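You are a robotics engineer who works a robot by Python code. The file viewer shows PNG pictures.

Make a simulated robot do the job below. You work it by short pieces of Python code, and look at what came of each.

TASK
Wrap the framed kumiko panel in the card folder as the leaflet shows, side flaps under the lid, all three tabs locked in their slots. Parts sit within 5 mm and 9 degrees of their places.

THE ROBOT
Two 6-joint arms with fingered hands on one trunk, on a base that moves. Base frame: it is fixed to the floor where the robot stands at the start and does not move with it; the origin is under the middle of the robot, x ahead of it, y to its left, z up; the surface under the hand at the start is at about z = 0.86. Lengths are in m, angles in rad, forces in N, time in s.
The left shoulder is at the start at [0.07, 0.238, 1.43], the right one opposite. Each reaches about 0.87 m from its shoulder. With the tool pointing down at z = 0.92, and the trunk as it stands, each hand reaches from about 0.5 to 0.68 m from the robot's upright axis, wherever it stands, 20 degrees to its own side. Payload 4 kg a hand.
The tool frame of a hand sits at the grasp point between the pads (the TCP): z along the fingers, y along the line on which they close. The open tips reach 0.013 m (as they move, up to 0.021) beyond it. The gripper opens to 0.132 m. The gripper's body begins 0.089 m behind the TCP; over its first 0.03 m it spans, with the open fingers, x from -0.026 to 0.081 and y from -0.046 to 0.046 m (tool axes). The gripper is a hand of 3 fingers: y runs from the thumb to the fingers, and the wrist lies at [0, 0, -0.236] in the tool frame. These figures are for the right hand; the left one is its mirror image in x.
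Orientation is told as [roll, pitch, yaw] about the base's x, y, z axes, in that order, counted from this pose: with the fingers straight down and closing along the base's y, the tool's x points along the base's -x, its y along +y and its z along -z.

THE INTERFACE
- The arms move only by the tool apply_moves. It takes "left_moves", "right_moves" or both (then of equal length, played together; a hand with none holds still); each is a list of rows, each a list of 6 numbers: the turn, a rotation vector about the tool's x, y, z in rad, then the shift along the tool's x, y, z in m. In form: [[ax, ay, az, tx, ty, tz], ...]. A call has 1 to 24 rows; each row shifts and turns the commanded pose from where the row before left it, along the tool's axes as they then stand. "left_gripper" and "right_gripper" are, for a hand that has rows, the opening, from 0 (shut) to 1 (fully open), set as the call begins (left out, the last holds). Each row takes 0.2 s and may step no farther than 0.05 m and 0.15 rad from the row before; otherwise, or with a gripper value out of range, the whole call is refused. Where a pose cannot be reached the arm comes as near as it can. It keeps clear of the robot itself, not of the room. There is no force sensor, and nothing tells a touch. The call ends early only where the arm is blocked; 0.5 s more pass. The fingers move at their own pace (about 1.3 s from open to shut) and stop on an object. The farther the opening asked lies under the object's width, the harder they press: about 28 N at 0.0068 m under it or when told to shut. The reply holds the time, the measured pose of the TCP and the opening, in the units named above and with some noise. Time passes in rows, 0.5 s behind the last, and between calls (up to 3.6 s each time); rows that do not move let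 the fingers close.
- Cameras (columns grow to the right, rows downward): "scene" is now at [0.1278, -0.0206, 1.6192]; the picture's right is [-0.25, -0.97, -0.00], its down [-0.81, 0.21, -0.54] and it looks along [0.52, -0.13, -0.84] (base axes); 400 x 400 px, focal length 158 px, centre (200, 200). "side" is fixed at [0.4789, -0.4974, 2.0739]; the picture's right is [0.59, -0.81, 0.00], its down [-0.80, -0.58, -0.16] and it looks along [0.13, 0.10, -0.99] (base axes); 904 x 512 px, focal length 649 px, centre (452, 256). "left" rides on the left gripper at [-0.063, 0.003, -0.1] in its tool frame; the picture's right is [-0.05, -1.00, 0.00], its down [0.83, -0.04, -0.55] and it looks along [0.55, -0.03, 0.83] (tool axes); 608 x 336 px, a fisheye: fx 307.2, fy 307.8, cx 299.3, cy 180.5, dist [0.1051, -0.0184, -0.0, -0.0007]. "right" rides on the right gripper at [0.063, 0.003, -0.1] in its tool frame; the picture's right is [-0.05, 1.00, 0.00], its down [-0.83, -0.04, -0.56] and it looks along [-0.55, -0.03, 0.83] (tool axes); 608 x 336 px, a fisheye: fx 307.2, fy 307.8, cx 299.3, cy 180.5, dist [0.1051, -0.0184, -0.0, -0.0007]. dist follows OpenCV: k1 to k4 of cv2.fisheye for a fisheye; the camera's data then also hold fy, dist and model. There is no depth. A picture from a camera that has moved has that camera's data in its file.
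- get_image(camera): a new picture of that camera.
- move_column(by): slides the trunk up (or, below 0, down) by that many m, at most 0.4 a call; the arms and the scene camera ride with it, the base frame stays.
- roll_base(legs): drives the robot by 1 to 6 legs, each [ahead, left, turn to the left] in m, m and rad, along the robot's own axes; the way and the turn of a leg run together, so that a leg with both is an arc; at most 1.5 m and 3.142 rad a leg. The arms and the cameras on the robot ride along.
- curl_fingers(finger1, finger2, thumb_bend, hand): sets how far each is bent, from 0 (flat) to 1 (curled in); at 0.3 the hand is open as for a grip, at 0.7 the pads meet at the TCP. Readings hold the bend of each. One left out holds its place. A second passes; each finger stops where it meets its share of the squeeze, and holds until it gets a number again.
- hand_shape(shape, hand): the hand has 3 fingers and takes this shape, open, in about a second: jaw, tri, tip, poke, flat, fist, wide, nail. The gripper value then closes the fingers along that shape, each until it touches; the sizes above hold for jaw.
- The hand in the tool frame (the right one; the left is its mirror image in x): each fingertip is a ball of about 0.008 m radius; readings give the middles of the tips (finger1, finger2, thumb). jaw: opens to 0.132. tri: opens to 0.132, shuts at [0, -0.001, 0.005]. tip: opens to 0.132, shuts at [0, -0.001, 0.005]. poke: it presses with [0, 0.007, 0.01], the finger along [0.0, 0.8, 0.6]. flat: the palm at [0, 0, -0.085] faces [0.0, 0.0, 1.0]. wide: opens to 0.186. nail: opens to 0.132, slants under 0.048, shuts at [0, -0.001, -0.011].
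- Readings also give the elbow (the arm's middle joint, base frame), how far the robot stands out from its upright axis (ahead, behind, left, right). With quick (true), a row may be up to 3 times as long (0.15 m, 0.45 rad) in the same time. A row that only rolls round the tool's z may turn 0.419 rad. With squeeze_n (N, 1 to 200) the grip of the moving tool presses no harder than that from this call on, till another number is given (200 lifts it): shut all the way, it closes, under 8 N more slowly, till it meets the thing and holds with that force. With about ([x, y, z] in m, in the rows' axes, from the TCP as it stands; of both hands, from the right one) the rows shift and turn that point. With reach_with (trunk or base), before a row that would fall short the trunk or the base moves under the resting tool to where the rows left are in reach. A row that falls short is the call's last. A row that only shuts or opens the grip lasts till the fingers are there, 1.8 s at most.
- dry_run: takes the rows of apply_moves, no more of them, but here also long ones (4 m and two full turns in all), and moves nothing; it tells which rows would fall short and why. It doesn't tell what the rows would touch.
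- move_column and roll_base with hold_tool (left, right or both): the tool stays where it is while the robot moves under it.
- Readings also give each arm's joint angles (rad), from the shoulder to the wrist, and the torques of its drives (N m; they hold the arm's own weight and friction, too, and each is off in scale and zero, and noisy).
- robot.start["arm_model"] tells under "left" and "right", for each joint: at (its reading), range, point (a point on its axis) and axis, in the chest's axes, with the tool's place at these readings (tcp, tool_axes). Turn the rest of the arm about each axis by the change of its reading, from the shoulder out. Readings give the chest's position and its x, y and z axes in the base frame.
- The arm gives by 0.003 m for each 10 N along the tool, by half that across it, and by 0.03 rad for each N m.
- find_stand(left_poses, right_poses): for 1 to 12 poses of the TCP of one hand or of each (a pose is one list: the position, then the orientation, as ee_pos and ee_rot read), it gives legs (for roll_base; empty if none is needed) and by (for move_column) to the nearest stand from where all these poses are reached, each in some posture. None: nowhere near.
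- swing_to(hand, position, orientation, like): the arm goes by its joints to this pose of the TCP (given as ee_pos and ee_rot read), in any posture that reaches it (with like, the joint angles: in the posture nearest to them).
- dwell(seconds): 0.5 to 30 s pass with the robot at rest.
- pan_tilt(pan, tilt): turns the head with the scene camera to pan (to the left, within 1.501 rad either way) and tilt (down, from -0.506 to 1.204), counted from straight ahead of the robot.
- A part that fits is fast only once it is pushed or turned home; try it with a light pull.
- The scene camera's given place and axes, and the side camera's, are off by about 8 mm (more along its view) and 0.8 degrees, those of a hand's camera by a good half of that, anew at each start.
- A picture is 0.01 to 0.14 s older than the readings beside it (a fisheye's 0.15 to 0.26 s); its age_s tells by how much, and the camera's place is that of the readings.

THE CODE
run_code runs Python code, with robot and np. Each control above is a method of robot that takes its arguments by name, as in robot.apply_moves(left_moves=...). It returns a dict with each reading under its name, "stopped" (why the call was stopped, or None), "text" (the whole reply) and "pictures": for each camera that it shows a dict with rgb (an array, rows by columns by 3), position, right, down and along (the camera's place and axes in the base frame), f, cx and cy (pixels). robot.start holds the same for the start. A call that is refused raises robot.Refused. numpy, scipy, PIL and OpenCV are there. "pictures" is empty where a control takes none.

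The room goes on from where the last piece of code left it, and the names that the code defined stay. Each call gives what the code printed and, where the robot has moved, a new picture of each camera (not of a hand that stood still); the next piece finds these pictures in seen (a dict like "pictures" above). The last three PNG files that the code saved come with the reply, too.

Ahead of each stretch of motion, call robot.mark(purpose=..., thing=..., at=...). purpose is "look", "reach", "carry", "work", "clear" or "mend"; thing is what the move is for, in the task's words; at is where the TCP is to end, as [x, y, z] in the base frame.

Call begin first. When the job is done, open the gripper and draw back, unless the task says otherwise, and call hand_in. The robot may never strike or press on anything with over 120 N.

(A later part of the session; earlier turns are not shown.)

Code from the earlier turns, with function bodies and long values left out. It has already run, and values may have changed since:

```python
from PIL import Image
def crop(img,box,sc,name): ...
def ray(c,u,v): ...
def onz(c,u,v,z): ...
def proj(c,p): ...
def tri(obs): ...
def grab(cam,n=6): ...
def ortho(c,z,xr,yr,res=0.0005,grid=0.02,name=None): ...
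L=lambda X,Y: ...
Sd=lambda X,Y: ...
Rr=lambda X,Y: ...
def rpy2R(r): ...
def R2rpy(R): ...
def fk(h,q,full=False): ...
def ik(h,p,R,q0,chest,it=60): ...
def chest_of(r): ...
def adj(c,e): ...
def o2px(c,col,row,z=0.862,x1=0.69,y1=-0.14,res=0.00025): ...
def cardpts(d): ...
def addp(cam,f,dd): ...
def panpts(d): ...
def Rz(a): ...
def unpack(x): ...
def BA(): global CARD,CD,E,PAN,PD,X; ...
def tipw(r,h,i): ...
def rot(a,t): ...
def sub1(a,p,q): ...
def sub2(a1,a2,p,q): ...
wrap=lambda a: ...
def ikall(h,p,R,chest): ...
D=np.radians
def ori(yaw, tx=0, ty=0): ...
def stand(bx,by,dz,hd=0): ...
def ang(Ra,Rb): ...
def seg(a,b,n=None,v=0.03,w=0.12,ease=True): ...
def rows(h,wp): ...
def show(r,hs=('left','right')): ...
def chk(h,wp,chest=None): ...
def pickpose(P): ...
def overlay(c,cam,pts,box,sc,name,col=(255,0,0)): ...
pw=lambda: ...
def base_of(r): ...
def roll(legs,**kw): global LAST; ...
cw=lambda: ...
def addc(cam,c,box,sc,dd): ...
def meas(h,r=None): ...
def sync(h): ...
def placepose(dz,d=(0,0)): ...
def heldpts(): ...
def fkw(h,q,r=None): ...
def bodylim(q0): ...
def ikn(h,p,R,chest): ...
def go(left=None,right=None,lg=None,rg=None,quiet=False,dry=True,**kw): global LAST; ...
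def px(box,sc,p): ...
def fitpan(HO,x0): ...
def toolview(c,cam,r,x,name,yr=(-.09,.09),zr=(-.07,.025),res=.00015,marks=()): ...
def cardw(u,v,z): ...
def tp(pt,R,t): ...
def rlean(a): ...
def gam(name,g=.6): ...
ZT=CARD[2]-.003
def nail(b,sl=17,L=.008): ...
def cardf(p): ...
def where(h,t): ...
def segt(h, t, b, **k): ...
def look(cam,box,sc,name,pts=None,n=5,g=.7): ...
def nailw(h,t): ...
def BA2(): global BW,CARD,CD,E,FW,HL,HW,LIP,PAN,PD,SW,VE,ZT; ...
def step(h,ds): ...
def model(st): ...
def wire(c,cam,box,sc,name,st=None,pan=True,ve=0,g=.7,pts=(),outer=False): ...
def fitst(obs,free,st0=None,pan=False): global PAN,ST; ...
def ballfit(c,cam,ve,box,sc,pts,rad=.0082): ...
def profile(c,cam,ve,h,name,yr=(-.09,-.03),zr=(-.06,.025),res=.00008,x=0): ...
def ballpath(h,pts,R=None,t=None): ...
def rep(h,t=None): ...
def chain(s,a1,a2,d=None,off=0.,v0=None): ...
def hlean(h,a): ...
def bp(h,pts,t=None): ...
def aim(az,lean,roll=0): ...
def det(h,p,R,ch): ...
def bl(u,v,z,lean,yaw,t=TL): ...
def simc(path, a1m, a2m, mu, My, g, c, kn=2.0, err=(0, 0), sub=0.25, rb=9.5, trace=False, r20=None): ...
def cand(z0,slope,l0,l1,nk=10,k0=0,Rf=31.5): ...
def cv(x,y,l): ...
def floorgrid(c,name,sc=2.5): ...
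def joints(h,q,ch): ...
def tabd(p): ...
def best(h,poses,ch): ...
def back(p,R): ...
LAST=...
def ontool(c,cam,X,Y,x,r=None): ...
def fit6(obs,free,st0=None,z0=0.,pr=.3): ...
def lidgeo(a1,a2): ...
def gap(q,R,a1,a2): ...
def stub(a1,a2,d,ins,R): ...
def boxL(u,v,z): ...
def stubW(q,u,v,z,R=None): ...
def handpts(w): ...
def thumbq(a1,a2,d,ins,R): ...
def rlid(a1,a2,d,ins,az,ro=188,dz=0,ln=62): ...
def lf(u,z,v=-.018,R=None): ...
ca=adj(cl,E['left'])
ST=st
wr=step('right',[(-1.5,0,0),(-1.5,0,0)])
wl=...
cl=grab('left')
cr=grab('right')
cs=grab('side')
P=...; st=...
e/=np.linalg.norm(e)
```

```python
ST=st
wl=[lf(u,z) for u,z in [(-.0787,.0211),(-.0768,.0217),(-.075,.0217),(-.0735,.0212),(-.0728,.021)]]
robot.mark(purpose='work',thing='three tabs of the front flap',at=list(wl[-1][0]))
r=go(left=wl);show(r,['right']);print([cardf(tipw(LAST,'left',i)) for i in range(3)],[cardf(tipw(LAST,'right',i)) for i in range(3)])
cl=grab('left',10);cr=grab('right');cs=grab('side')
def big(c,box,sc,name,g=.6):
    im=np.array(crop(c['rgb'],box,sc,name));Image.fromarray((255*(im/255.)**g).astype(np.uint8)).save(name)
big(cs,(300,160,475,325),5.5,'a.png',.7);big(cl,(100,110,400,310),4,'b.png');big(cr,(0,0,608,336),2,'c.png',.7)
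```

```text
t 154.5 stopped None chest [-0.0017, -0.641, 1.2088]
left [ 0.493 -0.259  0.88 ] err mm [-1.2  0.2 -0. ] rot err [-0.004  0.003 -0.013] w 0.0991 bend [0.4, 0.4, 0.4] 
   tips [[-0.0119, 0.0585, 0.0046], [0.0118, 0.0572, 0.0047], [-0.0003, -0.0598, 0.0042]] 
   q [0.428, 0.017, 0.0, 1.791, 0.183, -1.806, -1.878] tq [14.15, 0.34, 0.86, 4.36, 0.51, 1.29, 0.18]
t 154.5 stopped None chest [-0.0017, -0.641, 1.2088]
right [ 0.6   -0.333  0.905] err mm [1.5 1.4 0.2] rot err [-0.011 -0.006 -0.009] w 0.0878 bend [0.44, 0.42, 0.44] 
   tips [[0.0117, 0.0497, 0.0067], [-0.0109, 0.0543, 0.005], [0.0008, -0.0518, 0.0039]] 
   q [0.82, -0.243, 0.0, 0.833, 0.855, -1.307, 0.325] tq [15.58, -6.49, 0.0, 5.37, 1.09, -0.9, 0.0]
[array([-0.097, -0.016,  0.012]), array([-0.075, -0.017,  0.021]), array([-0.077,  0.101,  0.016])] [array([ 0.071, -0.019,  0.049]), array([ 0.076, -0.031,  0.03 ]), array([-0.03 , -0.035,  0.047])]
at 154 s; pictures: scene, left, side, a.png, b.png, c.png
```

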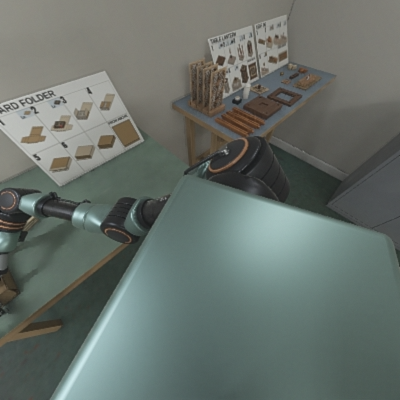

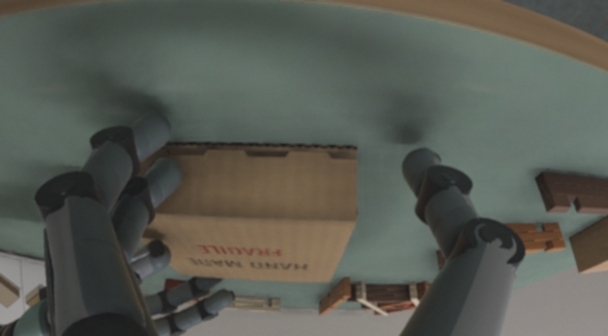

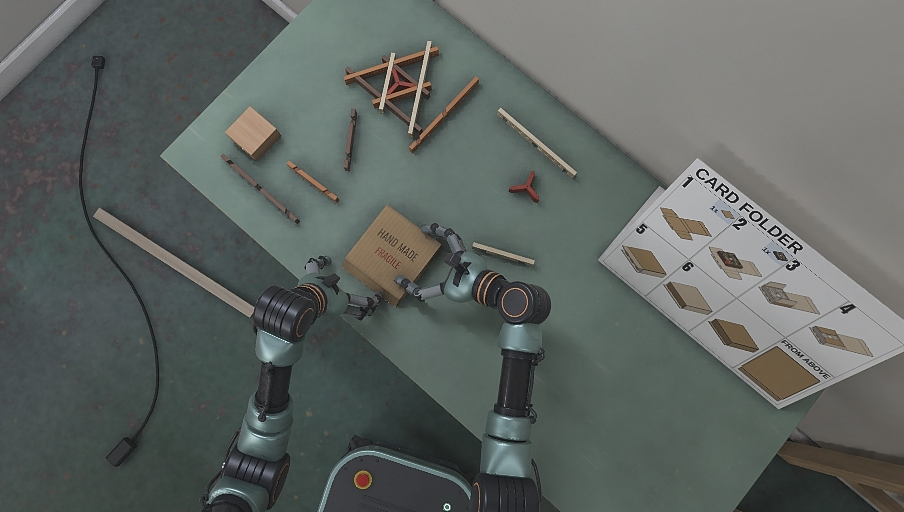

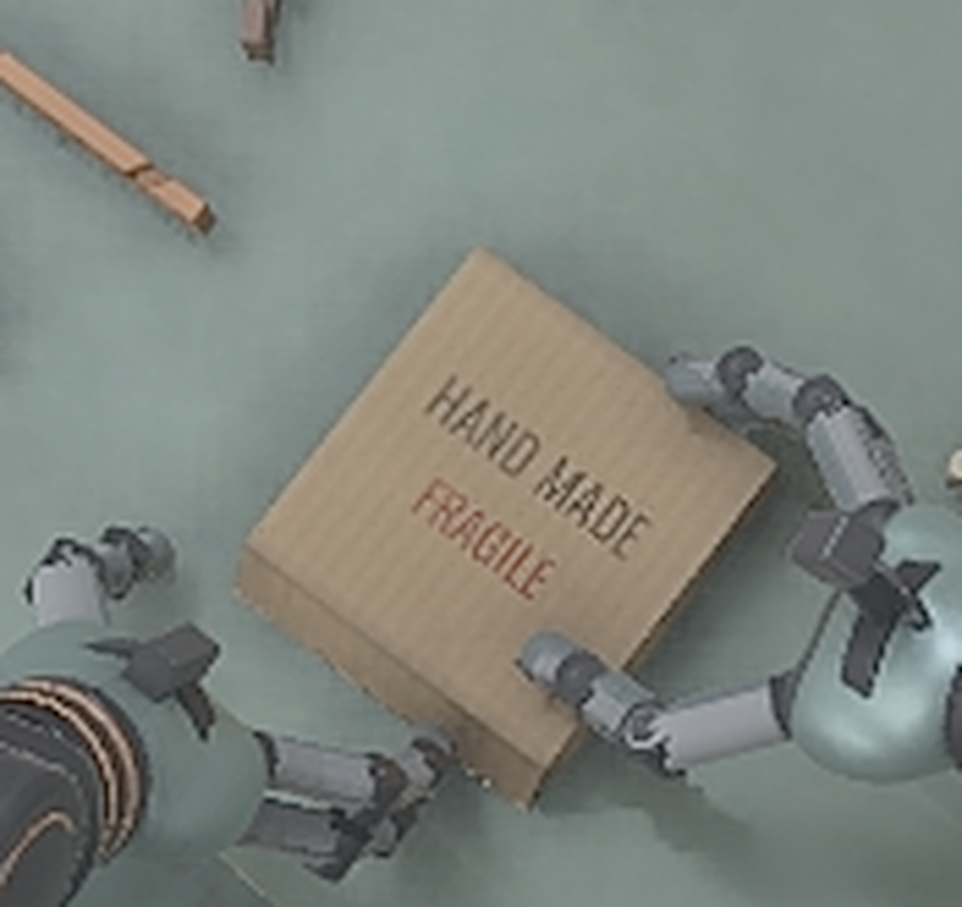

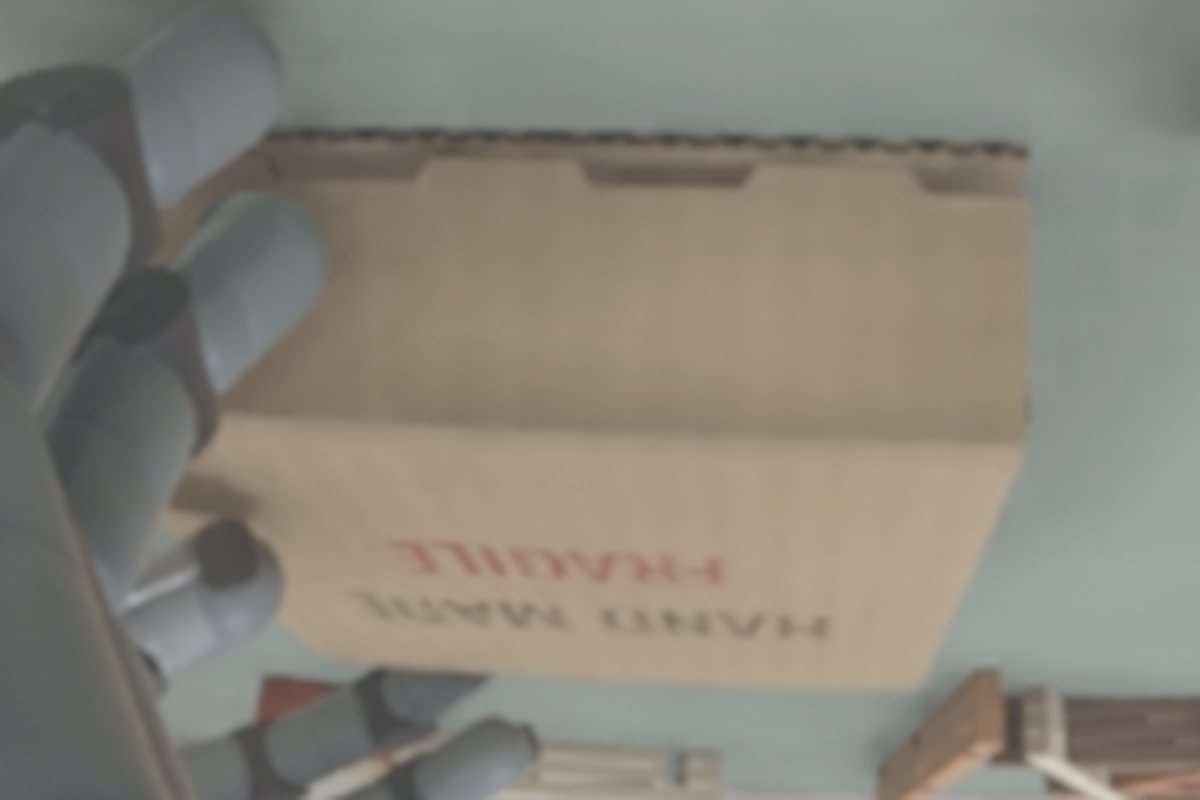

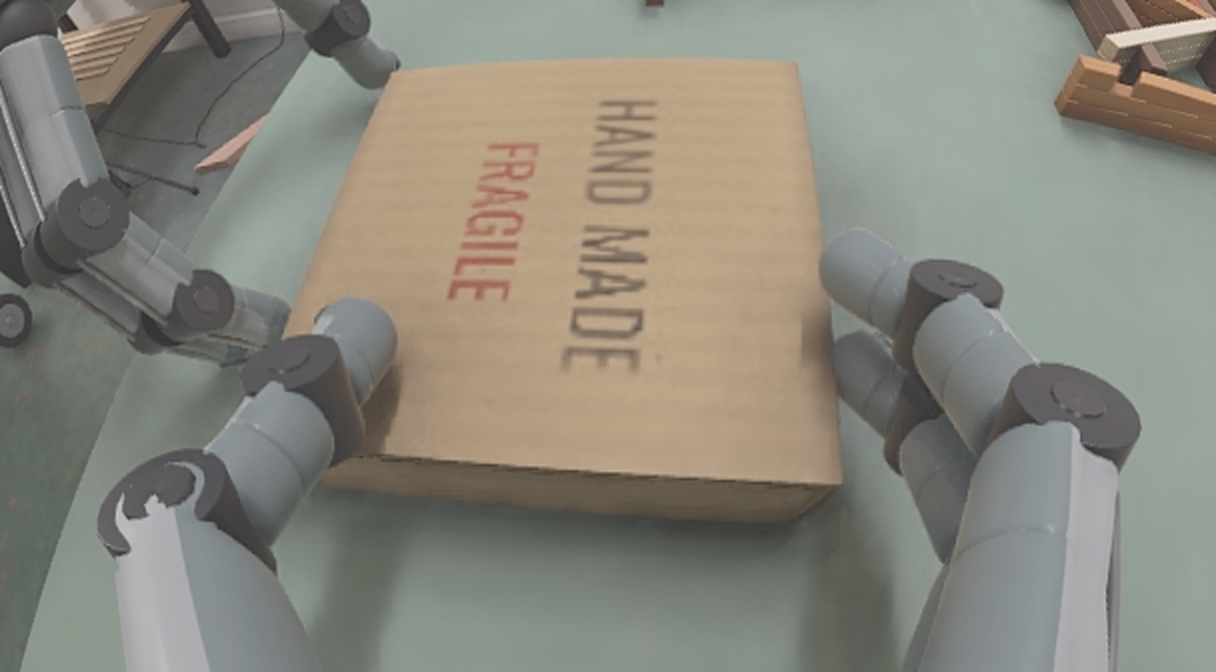

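```python
st,P=fit6([('left',cl,(100,110),4,{'lipL':(1028,158),'eL_o':(1028,199),'dL_o':(1025,445),'cL_o':(919,689)}),
 ('right',cr,(0,0),2,{'cL_o':(796,63),'cR_o':(841,484),'dL_o':(397,71),'bR_o':(796,526)}),
 ('side',cs,(300,160),5.5,{'eL_o':(235,592),'eR_o':(527,812),'dL_o':(247,545),'dR_o':(548,768),'cL_o':(477,245),'cR_o':(778,464)})],[0,1,2,7,8,9],pr=.01,z0=0)
print({k:cardf(P[k]) for k in ('cR_o','dR_o','dR','eR','eR_o','eL','s2','lipR','lipL','bR_o')})
e=(P['eL']-P['dL']);e/=np.linalg.norm(e);print('tab inner tip',cardf(P['eL']+.003*e))
big(cr,(130,200,450,280),3.8,'c.png')
```

```text
centre [0.006 0.007] yaw -2.28 angles [87.4 92.  93.4 92.  87.1 92.4 61.8] lift -0.0003 roll,pitch [-0.57 -0.48] 
res [-0.4  0.1  0.5 -0.8  0.2  0.5 -0.3  0.1  0.7  0.5  0.1  0.1 -1.2  0.3 -0.1 -1.1  0.  -0.7  0.2 -0.1  0.2 -0.5 -0.2  0.2  1.1  0.1  0.4  0.4]
{'cR_o': array([ 0.068, -0.059,  0.034]), 'dR_o': array([-0.06 , -0.054,  0.035]), 'dR': array([-0.058, -0.054,  0.032]), 'eR': array([-0.072, -0.054,  0.007]), 'eR_o': array([-0.074, -0.054,  0.008]), 'eL': array([-0.067,  0.073,  0.006]), 's2': array([-0.058,  0.009,  0.002]), 'lipR': array([-0.074, -0.054,  0.003]), 'lipL': array([-0.069,  0.073,  0.001]), 'bR_o': array([ 0.066, -0.059,  0.001])}
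tab inner tip [-0.068  0.073  0.003]
at 154 s; pictures: c.png
```

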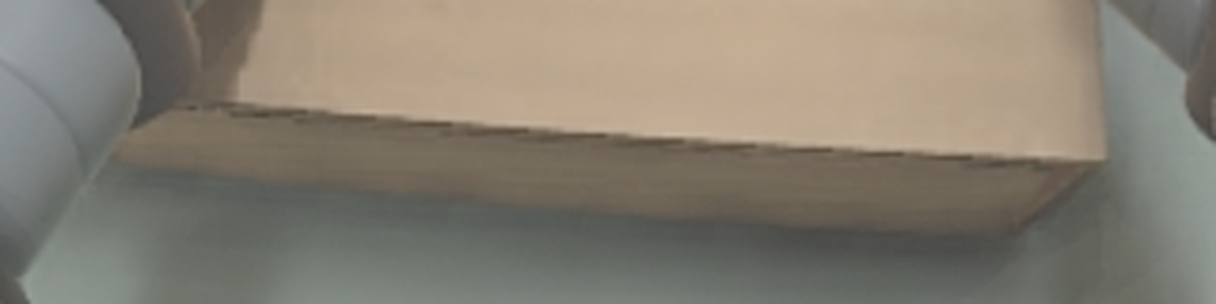

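```python
ST=st
wl=[lf(u,z) for u,z in [(-.0722,.0228),(-.0712,.0246),(-.070,.026),(-.0688,.0266)]]
robot.mark(purpose='work',thing='three tabs of the front flap',at=list(wl[-1][0]))
r=go(left=wl);show(r,['right']);print([cardf(tipw(LAST,'left',i)) for i in range(3)],[cardf(tipw(LAST,'right',i)) for i in range(3)])
cl=grab('left',10);cr=grab('right');cs=grab('side')
big(cs,(300,160,475,325),5.5,'a.png',.7);big(cl,(100,110,400,310),4,'b.png');big(cr,(0,0,608,336),2,'c.png',.7)
```

```text
t 155.8 stopped None chest [-0.0008, -0.641, 1.2088]
left [ 0.497 -0.258  0.885] err mm [-1.   0.9 -0.9] rot err [ 0.005  0.008 -0.013] w 0.1 bend [0.4, 0.39, 0.4] 
   tips [[-0.0119, 0.0585, 0.0046], [0.0123, 0.0585, 0.0055], [-0.0003, -0.0598, 0.0042]] 
   q [0.447, 0.007, 0.0, 1.777, 0.162, -1.815, -1.885] tq [16.64, -0.42, 0.94, 6.4, 0.48, 1.58, 0.23]
t 155.8 stopped None chest [-0.0008, -0.641, 1.2088]
right [ 0.6   -0.333  0.905] err mm [2.  1.4 0.5] rot err [-0.011 -0.005 -0.008] w 0.084 bend [0.44, 0.45, 0.44] 
   tips [[0.0117, 0.0497, 0.0067], [-0.0122, 0.0492, 0.0049], [0.0008, -0.0518, 0.0039]] 
   q [0.82, -0.243, 0.0, 0.836, 0.855, -1.309, 0.326] tq [14.95, -6.49, -0.01, 5.1, 0.91, -0.9, 0.03]
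[array([-0.092, -0.015,  0.016]), array([-0.07 , -0.017,  0.025]), array([-0.072,  0.102,  0.021])] [array([ 0.072, -0.019,  0.049]), array([ 0.071, -0.033,  0.029]), array([-0.029, -0.035,  0.047])]
at 156 s; pictures: scene, right, left, side, a.png, b.png, c.png
```

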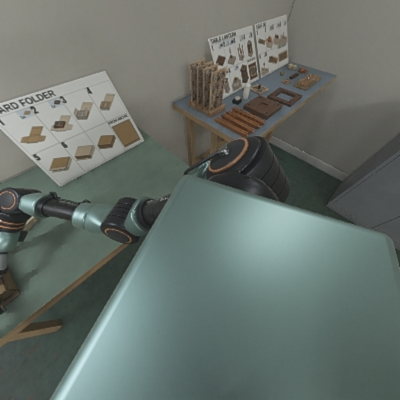

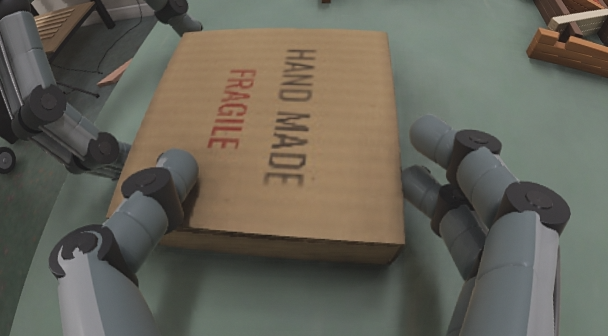

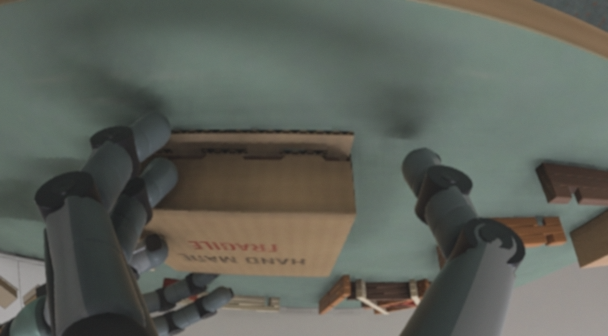

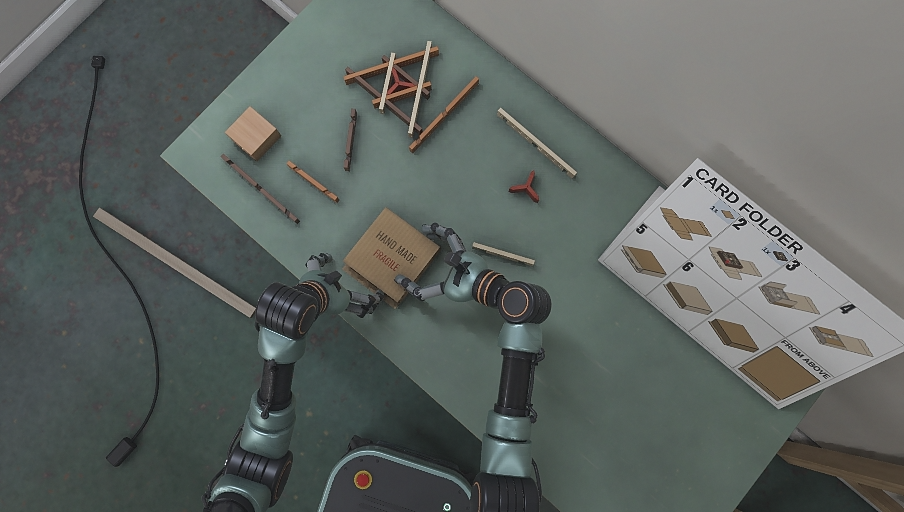

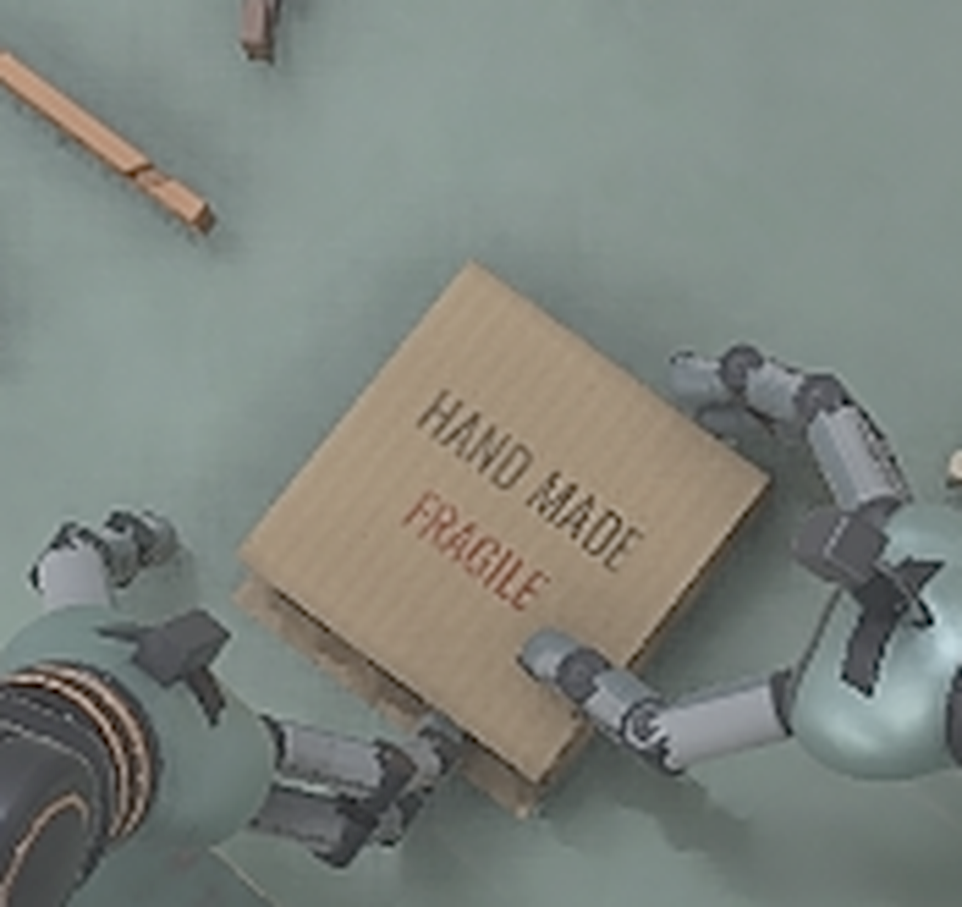

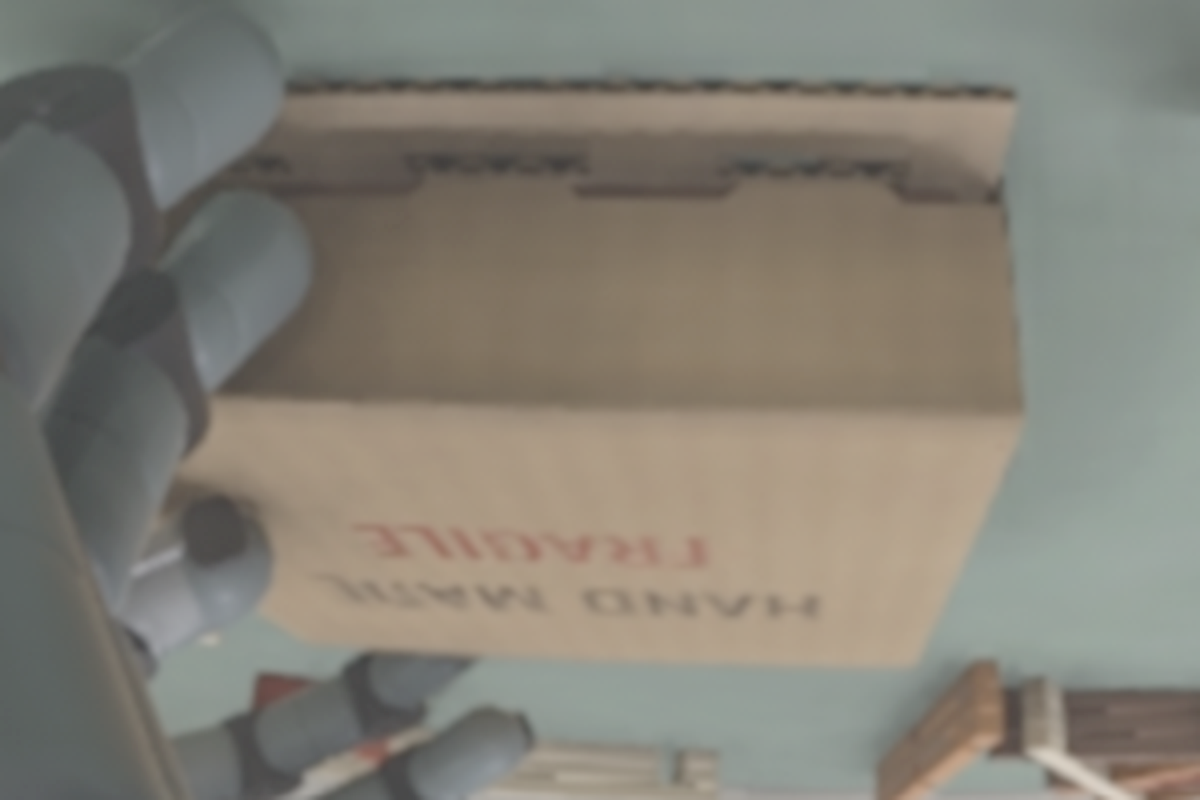

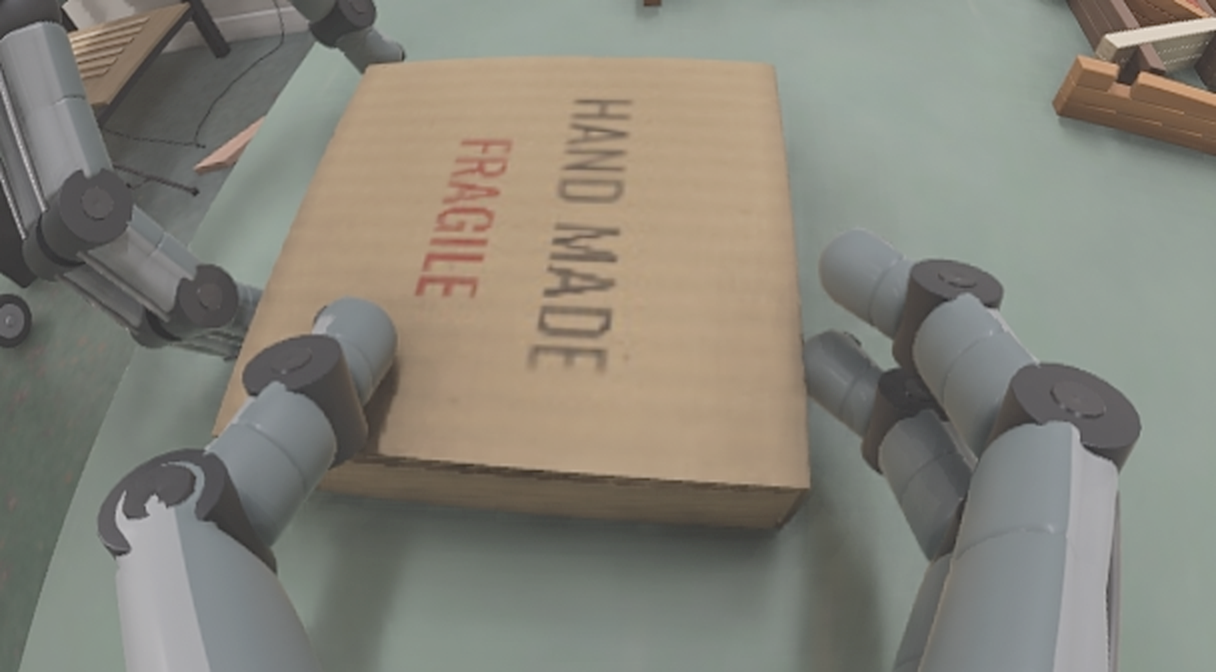

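```python
ST[7:10]=D(90),D(88),D(92)
st,P=fit6([('left',cl,(100,110),4,{'lipL':(1016,99),'eL_o':(1002,204),'dL_o':(1023,415),'cL_o':(916,664)}),
 ('right',cr,(0,0),2,{'cL_o':(774,65),'cR_o':(808,488),'dL_o':(367,67),'dR_o':(214,434),'bR_o':(776,530)}),
 ('side',cs,(300,160),5.5,{'lipL':(232,597),'lipR':(525,820),'dL_o':(238,557),'dR_o':(540,782),'cL_o':(470,259),'cR_o':(772,479)})],[0,1,2,7,8,9],pr=.004,z0=0)
c0=np.r_[st[:2],0];B=Rz(st[2]).T
for k in ('cR_o','dR_o','dR','eR','eR_o','s2','lipR'): print(k,(B@(P[k]-c0)-[0,0,ZT])*1e3)
cl=grab('left',20);big(cl,(160,120,370,175),5.7,'b.png',.5)
```

```text
centre [0.003 0.006] yaw -2.09 angles [87.4 92.  93.4 92.  91.2 86.8 97.5] lift -0.0002 roll,pitch [-0.04  0.12] 
res [ 0.2 -0.1 -0.1 -0.   0.  -0.1 -0.3  0.2 -0.1  0.3 -0.2  0.5  0.8 -0.1 -0.8  0.7  0.3 -1.8  0.1  0.4  0.1  0.2  0.1 -0.5 -0.1 -0.   0.9 -0.1  0.3 -0. ]
cR_o [ 63.537 -63.523  33.329]
dR_o [-64.752 -63.52   37.909]
dR [-62.861 -63.521  36.125]
eR [-59.731 -63.54    7.771]
eR_o [-62.32  -63.54    7.526]
s2 [-63.196   0.      2.886]
lipR [-77.289 -63.543   2.957]
at 156 s; pictures: b.png
```

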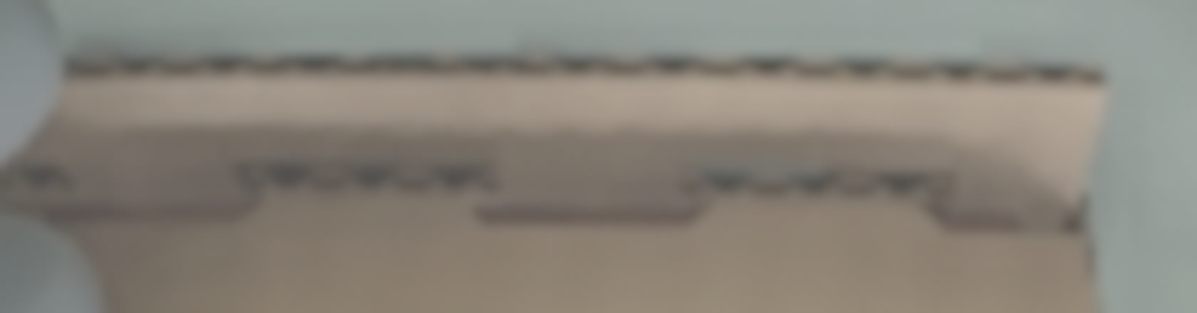

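```python
ST=st
wl=[lf(u,z) for u,z in [(-.0698,.0258),(-.0706,.0246),(-.0712,.0234),(-.0716,.0222),(-.072,.021),(-.0723,.0202)]]
wr=step('right',[(0,0,-.5)]*6)
robot.mark(purpose='work',thing='three tabs into their slots',at=list(wl[-1][0]))
r=go(left=wl,right=wr);print([cardf(tipw(LAST,'left',i)) for i in range(3)],[cardf(tipw(LAST,'right',i)) for i in range(3)])
cl=grab('left',12);cr=grab('right');cs=grab('side')
big(cs,(300,160,475,325),5.5,'a.png',.7);big(cl,(100,110,400,310),4,'b.png');big(cr,(0,0,608,336),2,'c.png',.7)
```

```text
t 157.4 stopped None chest [-0.0011, -0.6411, 1.2088]
left [ 0.493 -0.26   0.88 ] err mm [-1.3 -1.  -0.1] rot err [ 0.003  0.    -0.002] w 0.1 bend [0.4, 0.4, 0.4] 
   tips [[-0.0119, 0.0585, 0.0046], [0.0123, 0.0585, 0.0055], [-0.0003, -0.0589, 0.0044]] 
   q [0.426, 0.009, 0.0, 1.789, 0.168, -1.799, -1.878] tq [13.61, 1.11, 0.89, 5.4, 0.43, 0.57, 0.03]
right [ 0.599 -0.334  0.903] err mm [ 1.1 -0.   1.5] rot err [-0.009 -0.005 -0.007] w 0.0844 bend [0.44, 0.45, 0.44] 
   tips [[0.0117, 0.0497, 0.0067], [-0.0121, 0.0498, 0.0043], [0.0002, -0.0509, 0.0036]] 
   q [0.819, -0.241, 0.0, 0.829, 0.86, -1.307, 0.316] tq [14.61, -4.32, -0.03, 5.09, 0.49, -0.39, 0.06]
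[array([-0.096, -0.017,  0.01 ]), array([-0.073, -0.019,  0.02 ]), array([-0.077,  0.099,  0.016])] [array([ 0.071, -0.021,  0.047]), array([ 0.071, -0.034,  0.028]), array([-0.029, -0.037,  0.045])]
at 157 s; pictures: scene, left, side, a.png, b.png, c.png
```

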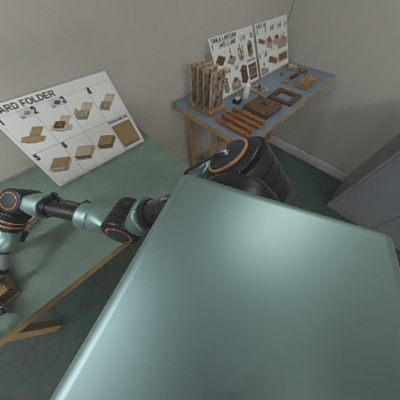

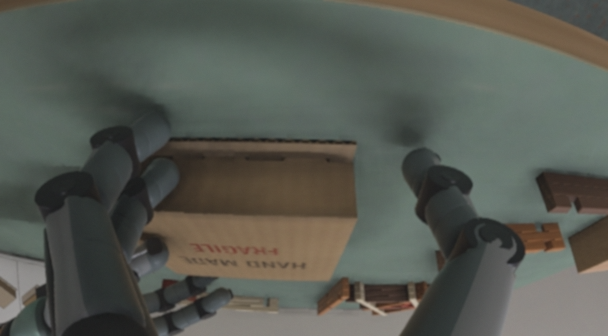

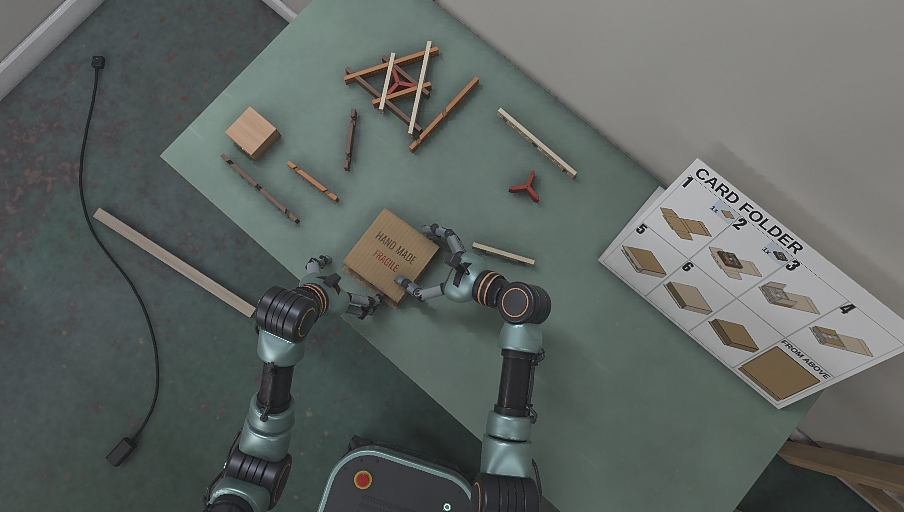

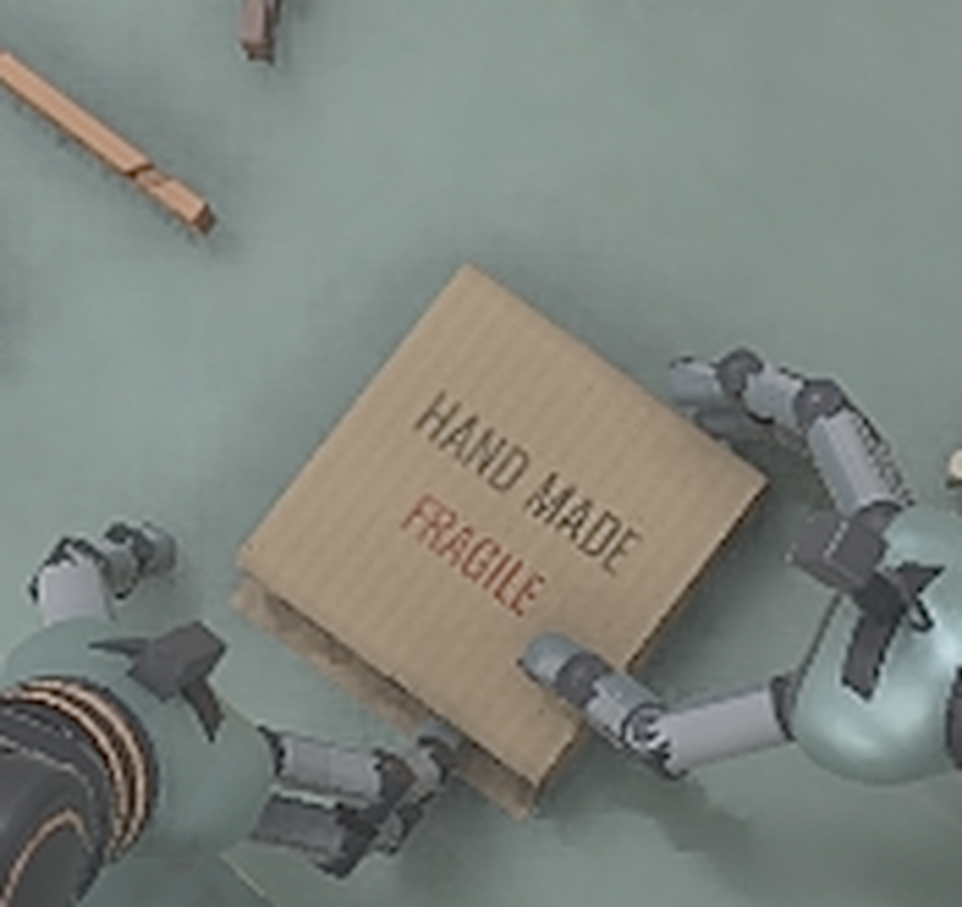

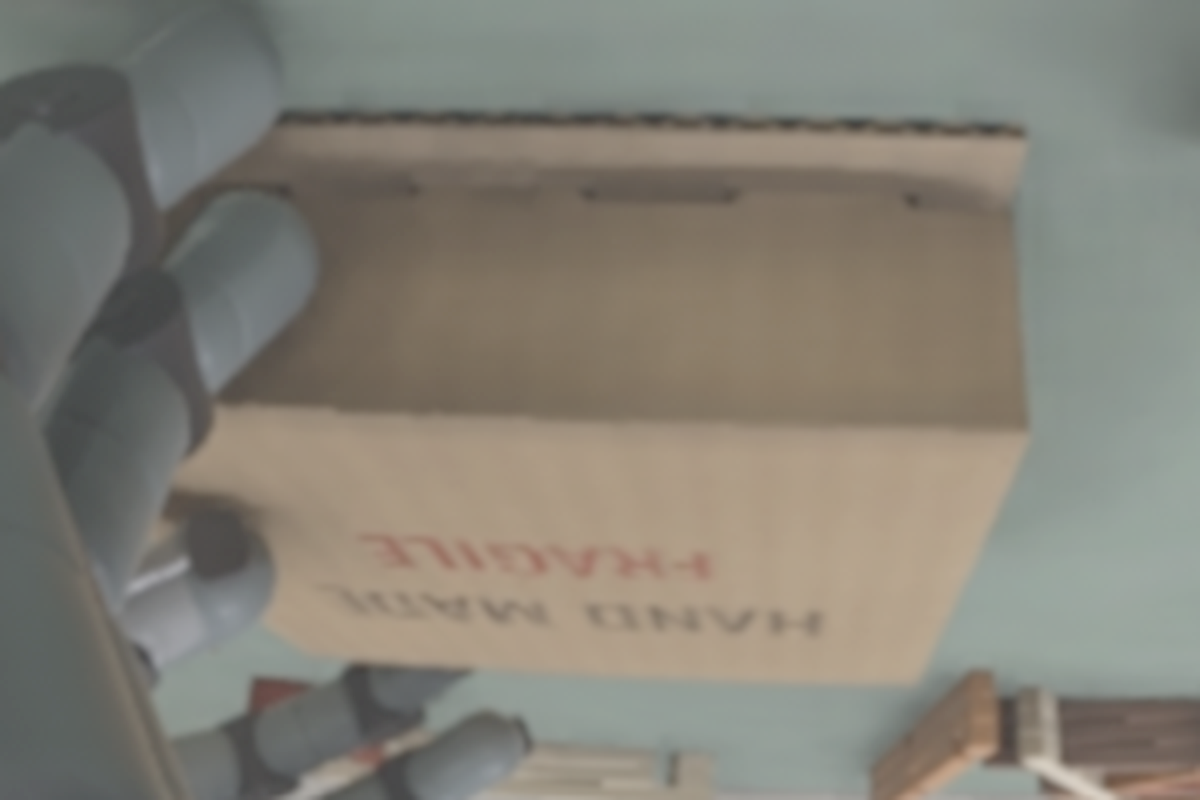

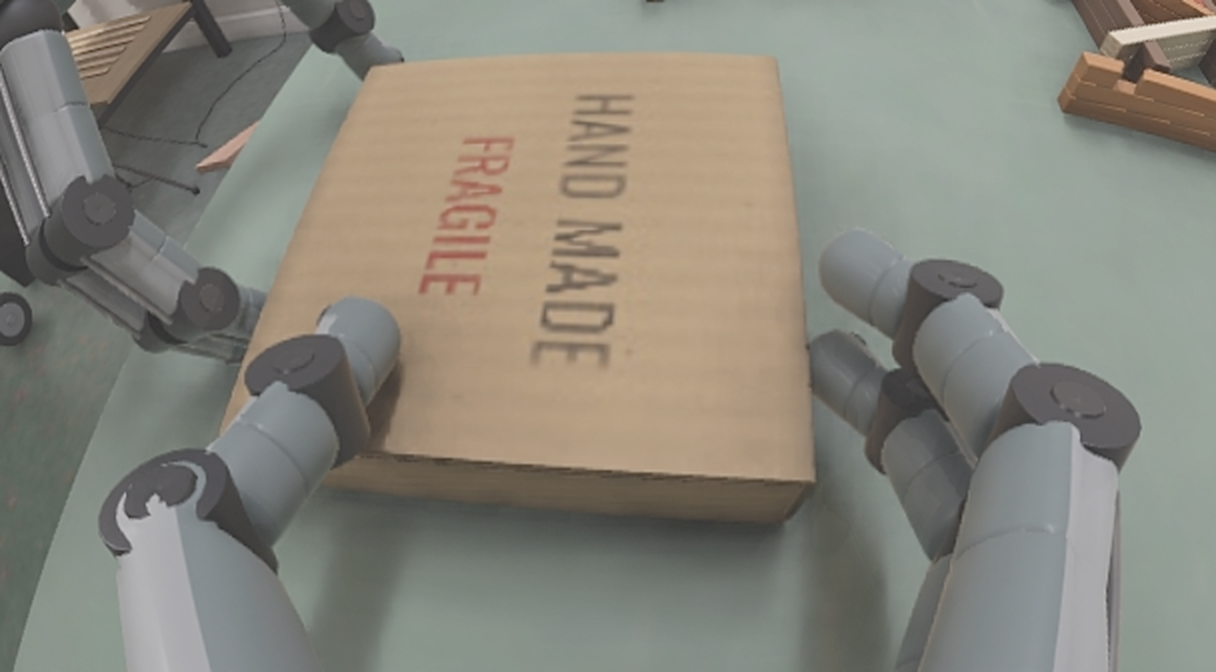

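```python
cl=grab('left',25)
im=np.array(crop(cl['rgb'],(190,130,365,175),7,'b.png')).astype(float);lo,hi=np.percentile(im,[.5,99.5]);Image.fromarray((255*np.clip((im-lo)/(hi-lo),0,1)**.7).astype(np.uint8)).save('b.png')
st,P=fit6([('left',cl,(100,110),4,{'lipL':(1026,138),'eL_o':(1014,214),'dL_o':(1028,433),'cL_o':(920,683)}),
 ('right',cr,(0,0),2,{'cL_o':(777,58),'cR_o':(815,481),'dL_o':(370,68),'dR_o':(220,430),'bR_o':(785,522)}),
 ('side',cs,(300,160),5.5,{'lipL':(229,599),'lipR':(525,822),'dL_o':(237,560),'dR_o':(538,784),'cL_o':(467,262),'cR_o':(769,481)})],[0,1,2,7,8,9],pr=.004,z0=0)
c0=np.r_[st[:2],0];B=Rz(st[2]).T
for k in ('cR_o','dR_o','dR','eR','eR_o','s2','lipR'): print(k,(B@(P[k]-c0)-[0,0,ZT])*1e3)
```

```text
centre [0.002 0.007] yaw -1.83 angles [87.4 92.  93.4 92.  92.7 86.5 93.6] lift -0.0007 roll,pitch [0.02 0.06] 
res [ 0.3 -0.1 -0.6 -0.1  0.5  0.1 -0.5 -0.  -0.2  0.2 -0.4 -0.3  1.3 -0.6 -0.7  1.3  0.1 -0.9  0.5  0.4  0.1 -0.1 -0.  -0.1  0.1  0.2  0.7 -0.2  0.2 -0.2]
cR_o [ 62.684 -63.554  32.908]
dR_o [-65.641 -63.555  34.798]
dR [-63.772 -63.554  32.99 ]
eR [-61.979 -63.544   4.491]
eR_o [-64.576 -63.544   4.365]
s2 [-63.196  -0.      2.4  ]
lipR [-77.289 -63.543   2.392]
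at 157 s; pictures: b.png
```

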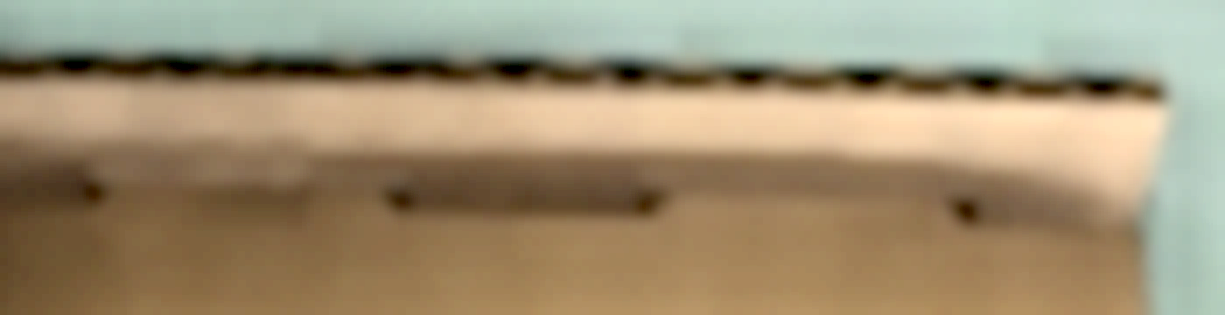

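```python
ST=st;cl_prev=cl
wr=step('right',[(0,0,-1.3)]*4)
robot.mark(purpose='work',thing='three tabs into their slots',at=list(wr[-1][0]))
r=go(right=wr);print([cardf(tipw(LAST,'left',i)) for i in range(3)],[cardf(tipw(LAST,'right',i)) for i in range(3)])
cl=grab('left',25);cr=grab('right');cs=grab('side')
def zoom(cs_,box,sc,name):
    ims=[]
    for c in cs_:
        im=np.array(Image.fromarray(c['rgb']).crop(box).resize((int((box[2]-box[0])*sc),int((box[3]-box[1])*sc)),Image.LANCZOS)).astype(float);lo,hi=np.percentile(im,[.5,99.5]);ims.append((255*np.clip((im-lo)/(hi-lo),0,1)**.7).astype(np.uint8))
    Image.fromarray(np.vstack(ims)).save(name)
zoom([cl_prev,cl],(190,130,365,175),7,'a.png');big(cl,(100,110,400,310),4,'b.png');big(cr,(0,0,608,336),2,'c.png',.7)
```

```text
t 158.6 stopped None chest [-0.0017, -0.6415, 1.2088]
right [ 0.6   -0.335  0.901] err mm [ 1.3 -0.4  4.1] rot err [-0.003  0.004 -0.005] w 0.0848 bend [0.44, 0.44, 0.44] 
   tips [[0.0117, 0.0497, 0.0067], [-0.0121, 0.0498, 0.0043], [0.0003, -0.0518, 0.0044]] 
   q [0.822, -0.239, 0.0, 0.815, 0.871, -1.304, 0.314] tq [11.72, -3.08, 0.03, 2.96, -0.72, -0.66, -0.21]
[array([-0.096, -0.018,  0.01 ]), array([-0.073, -0.019,  0.02 ]), array([-0.077,  0.099,  0.015])] [array([ 0.071, -0.021,  0.044]), array([ 0.071, -0.035,  0.025]), array([-0.03 , -0.037,  0.042])]
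at 159 s; pictures: scene, side, a.png, b.png, c.png
```

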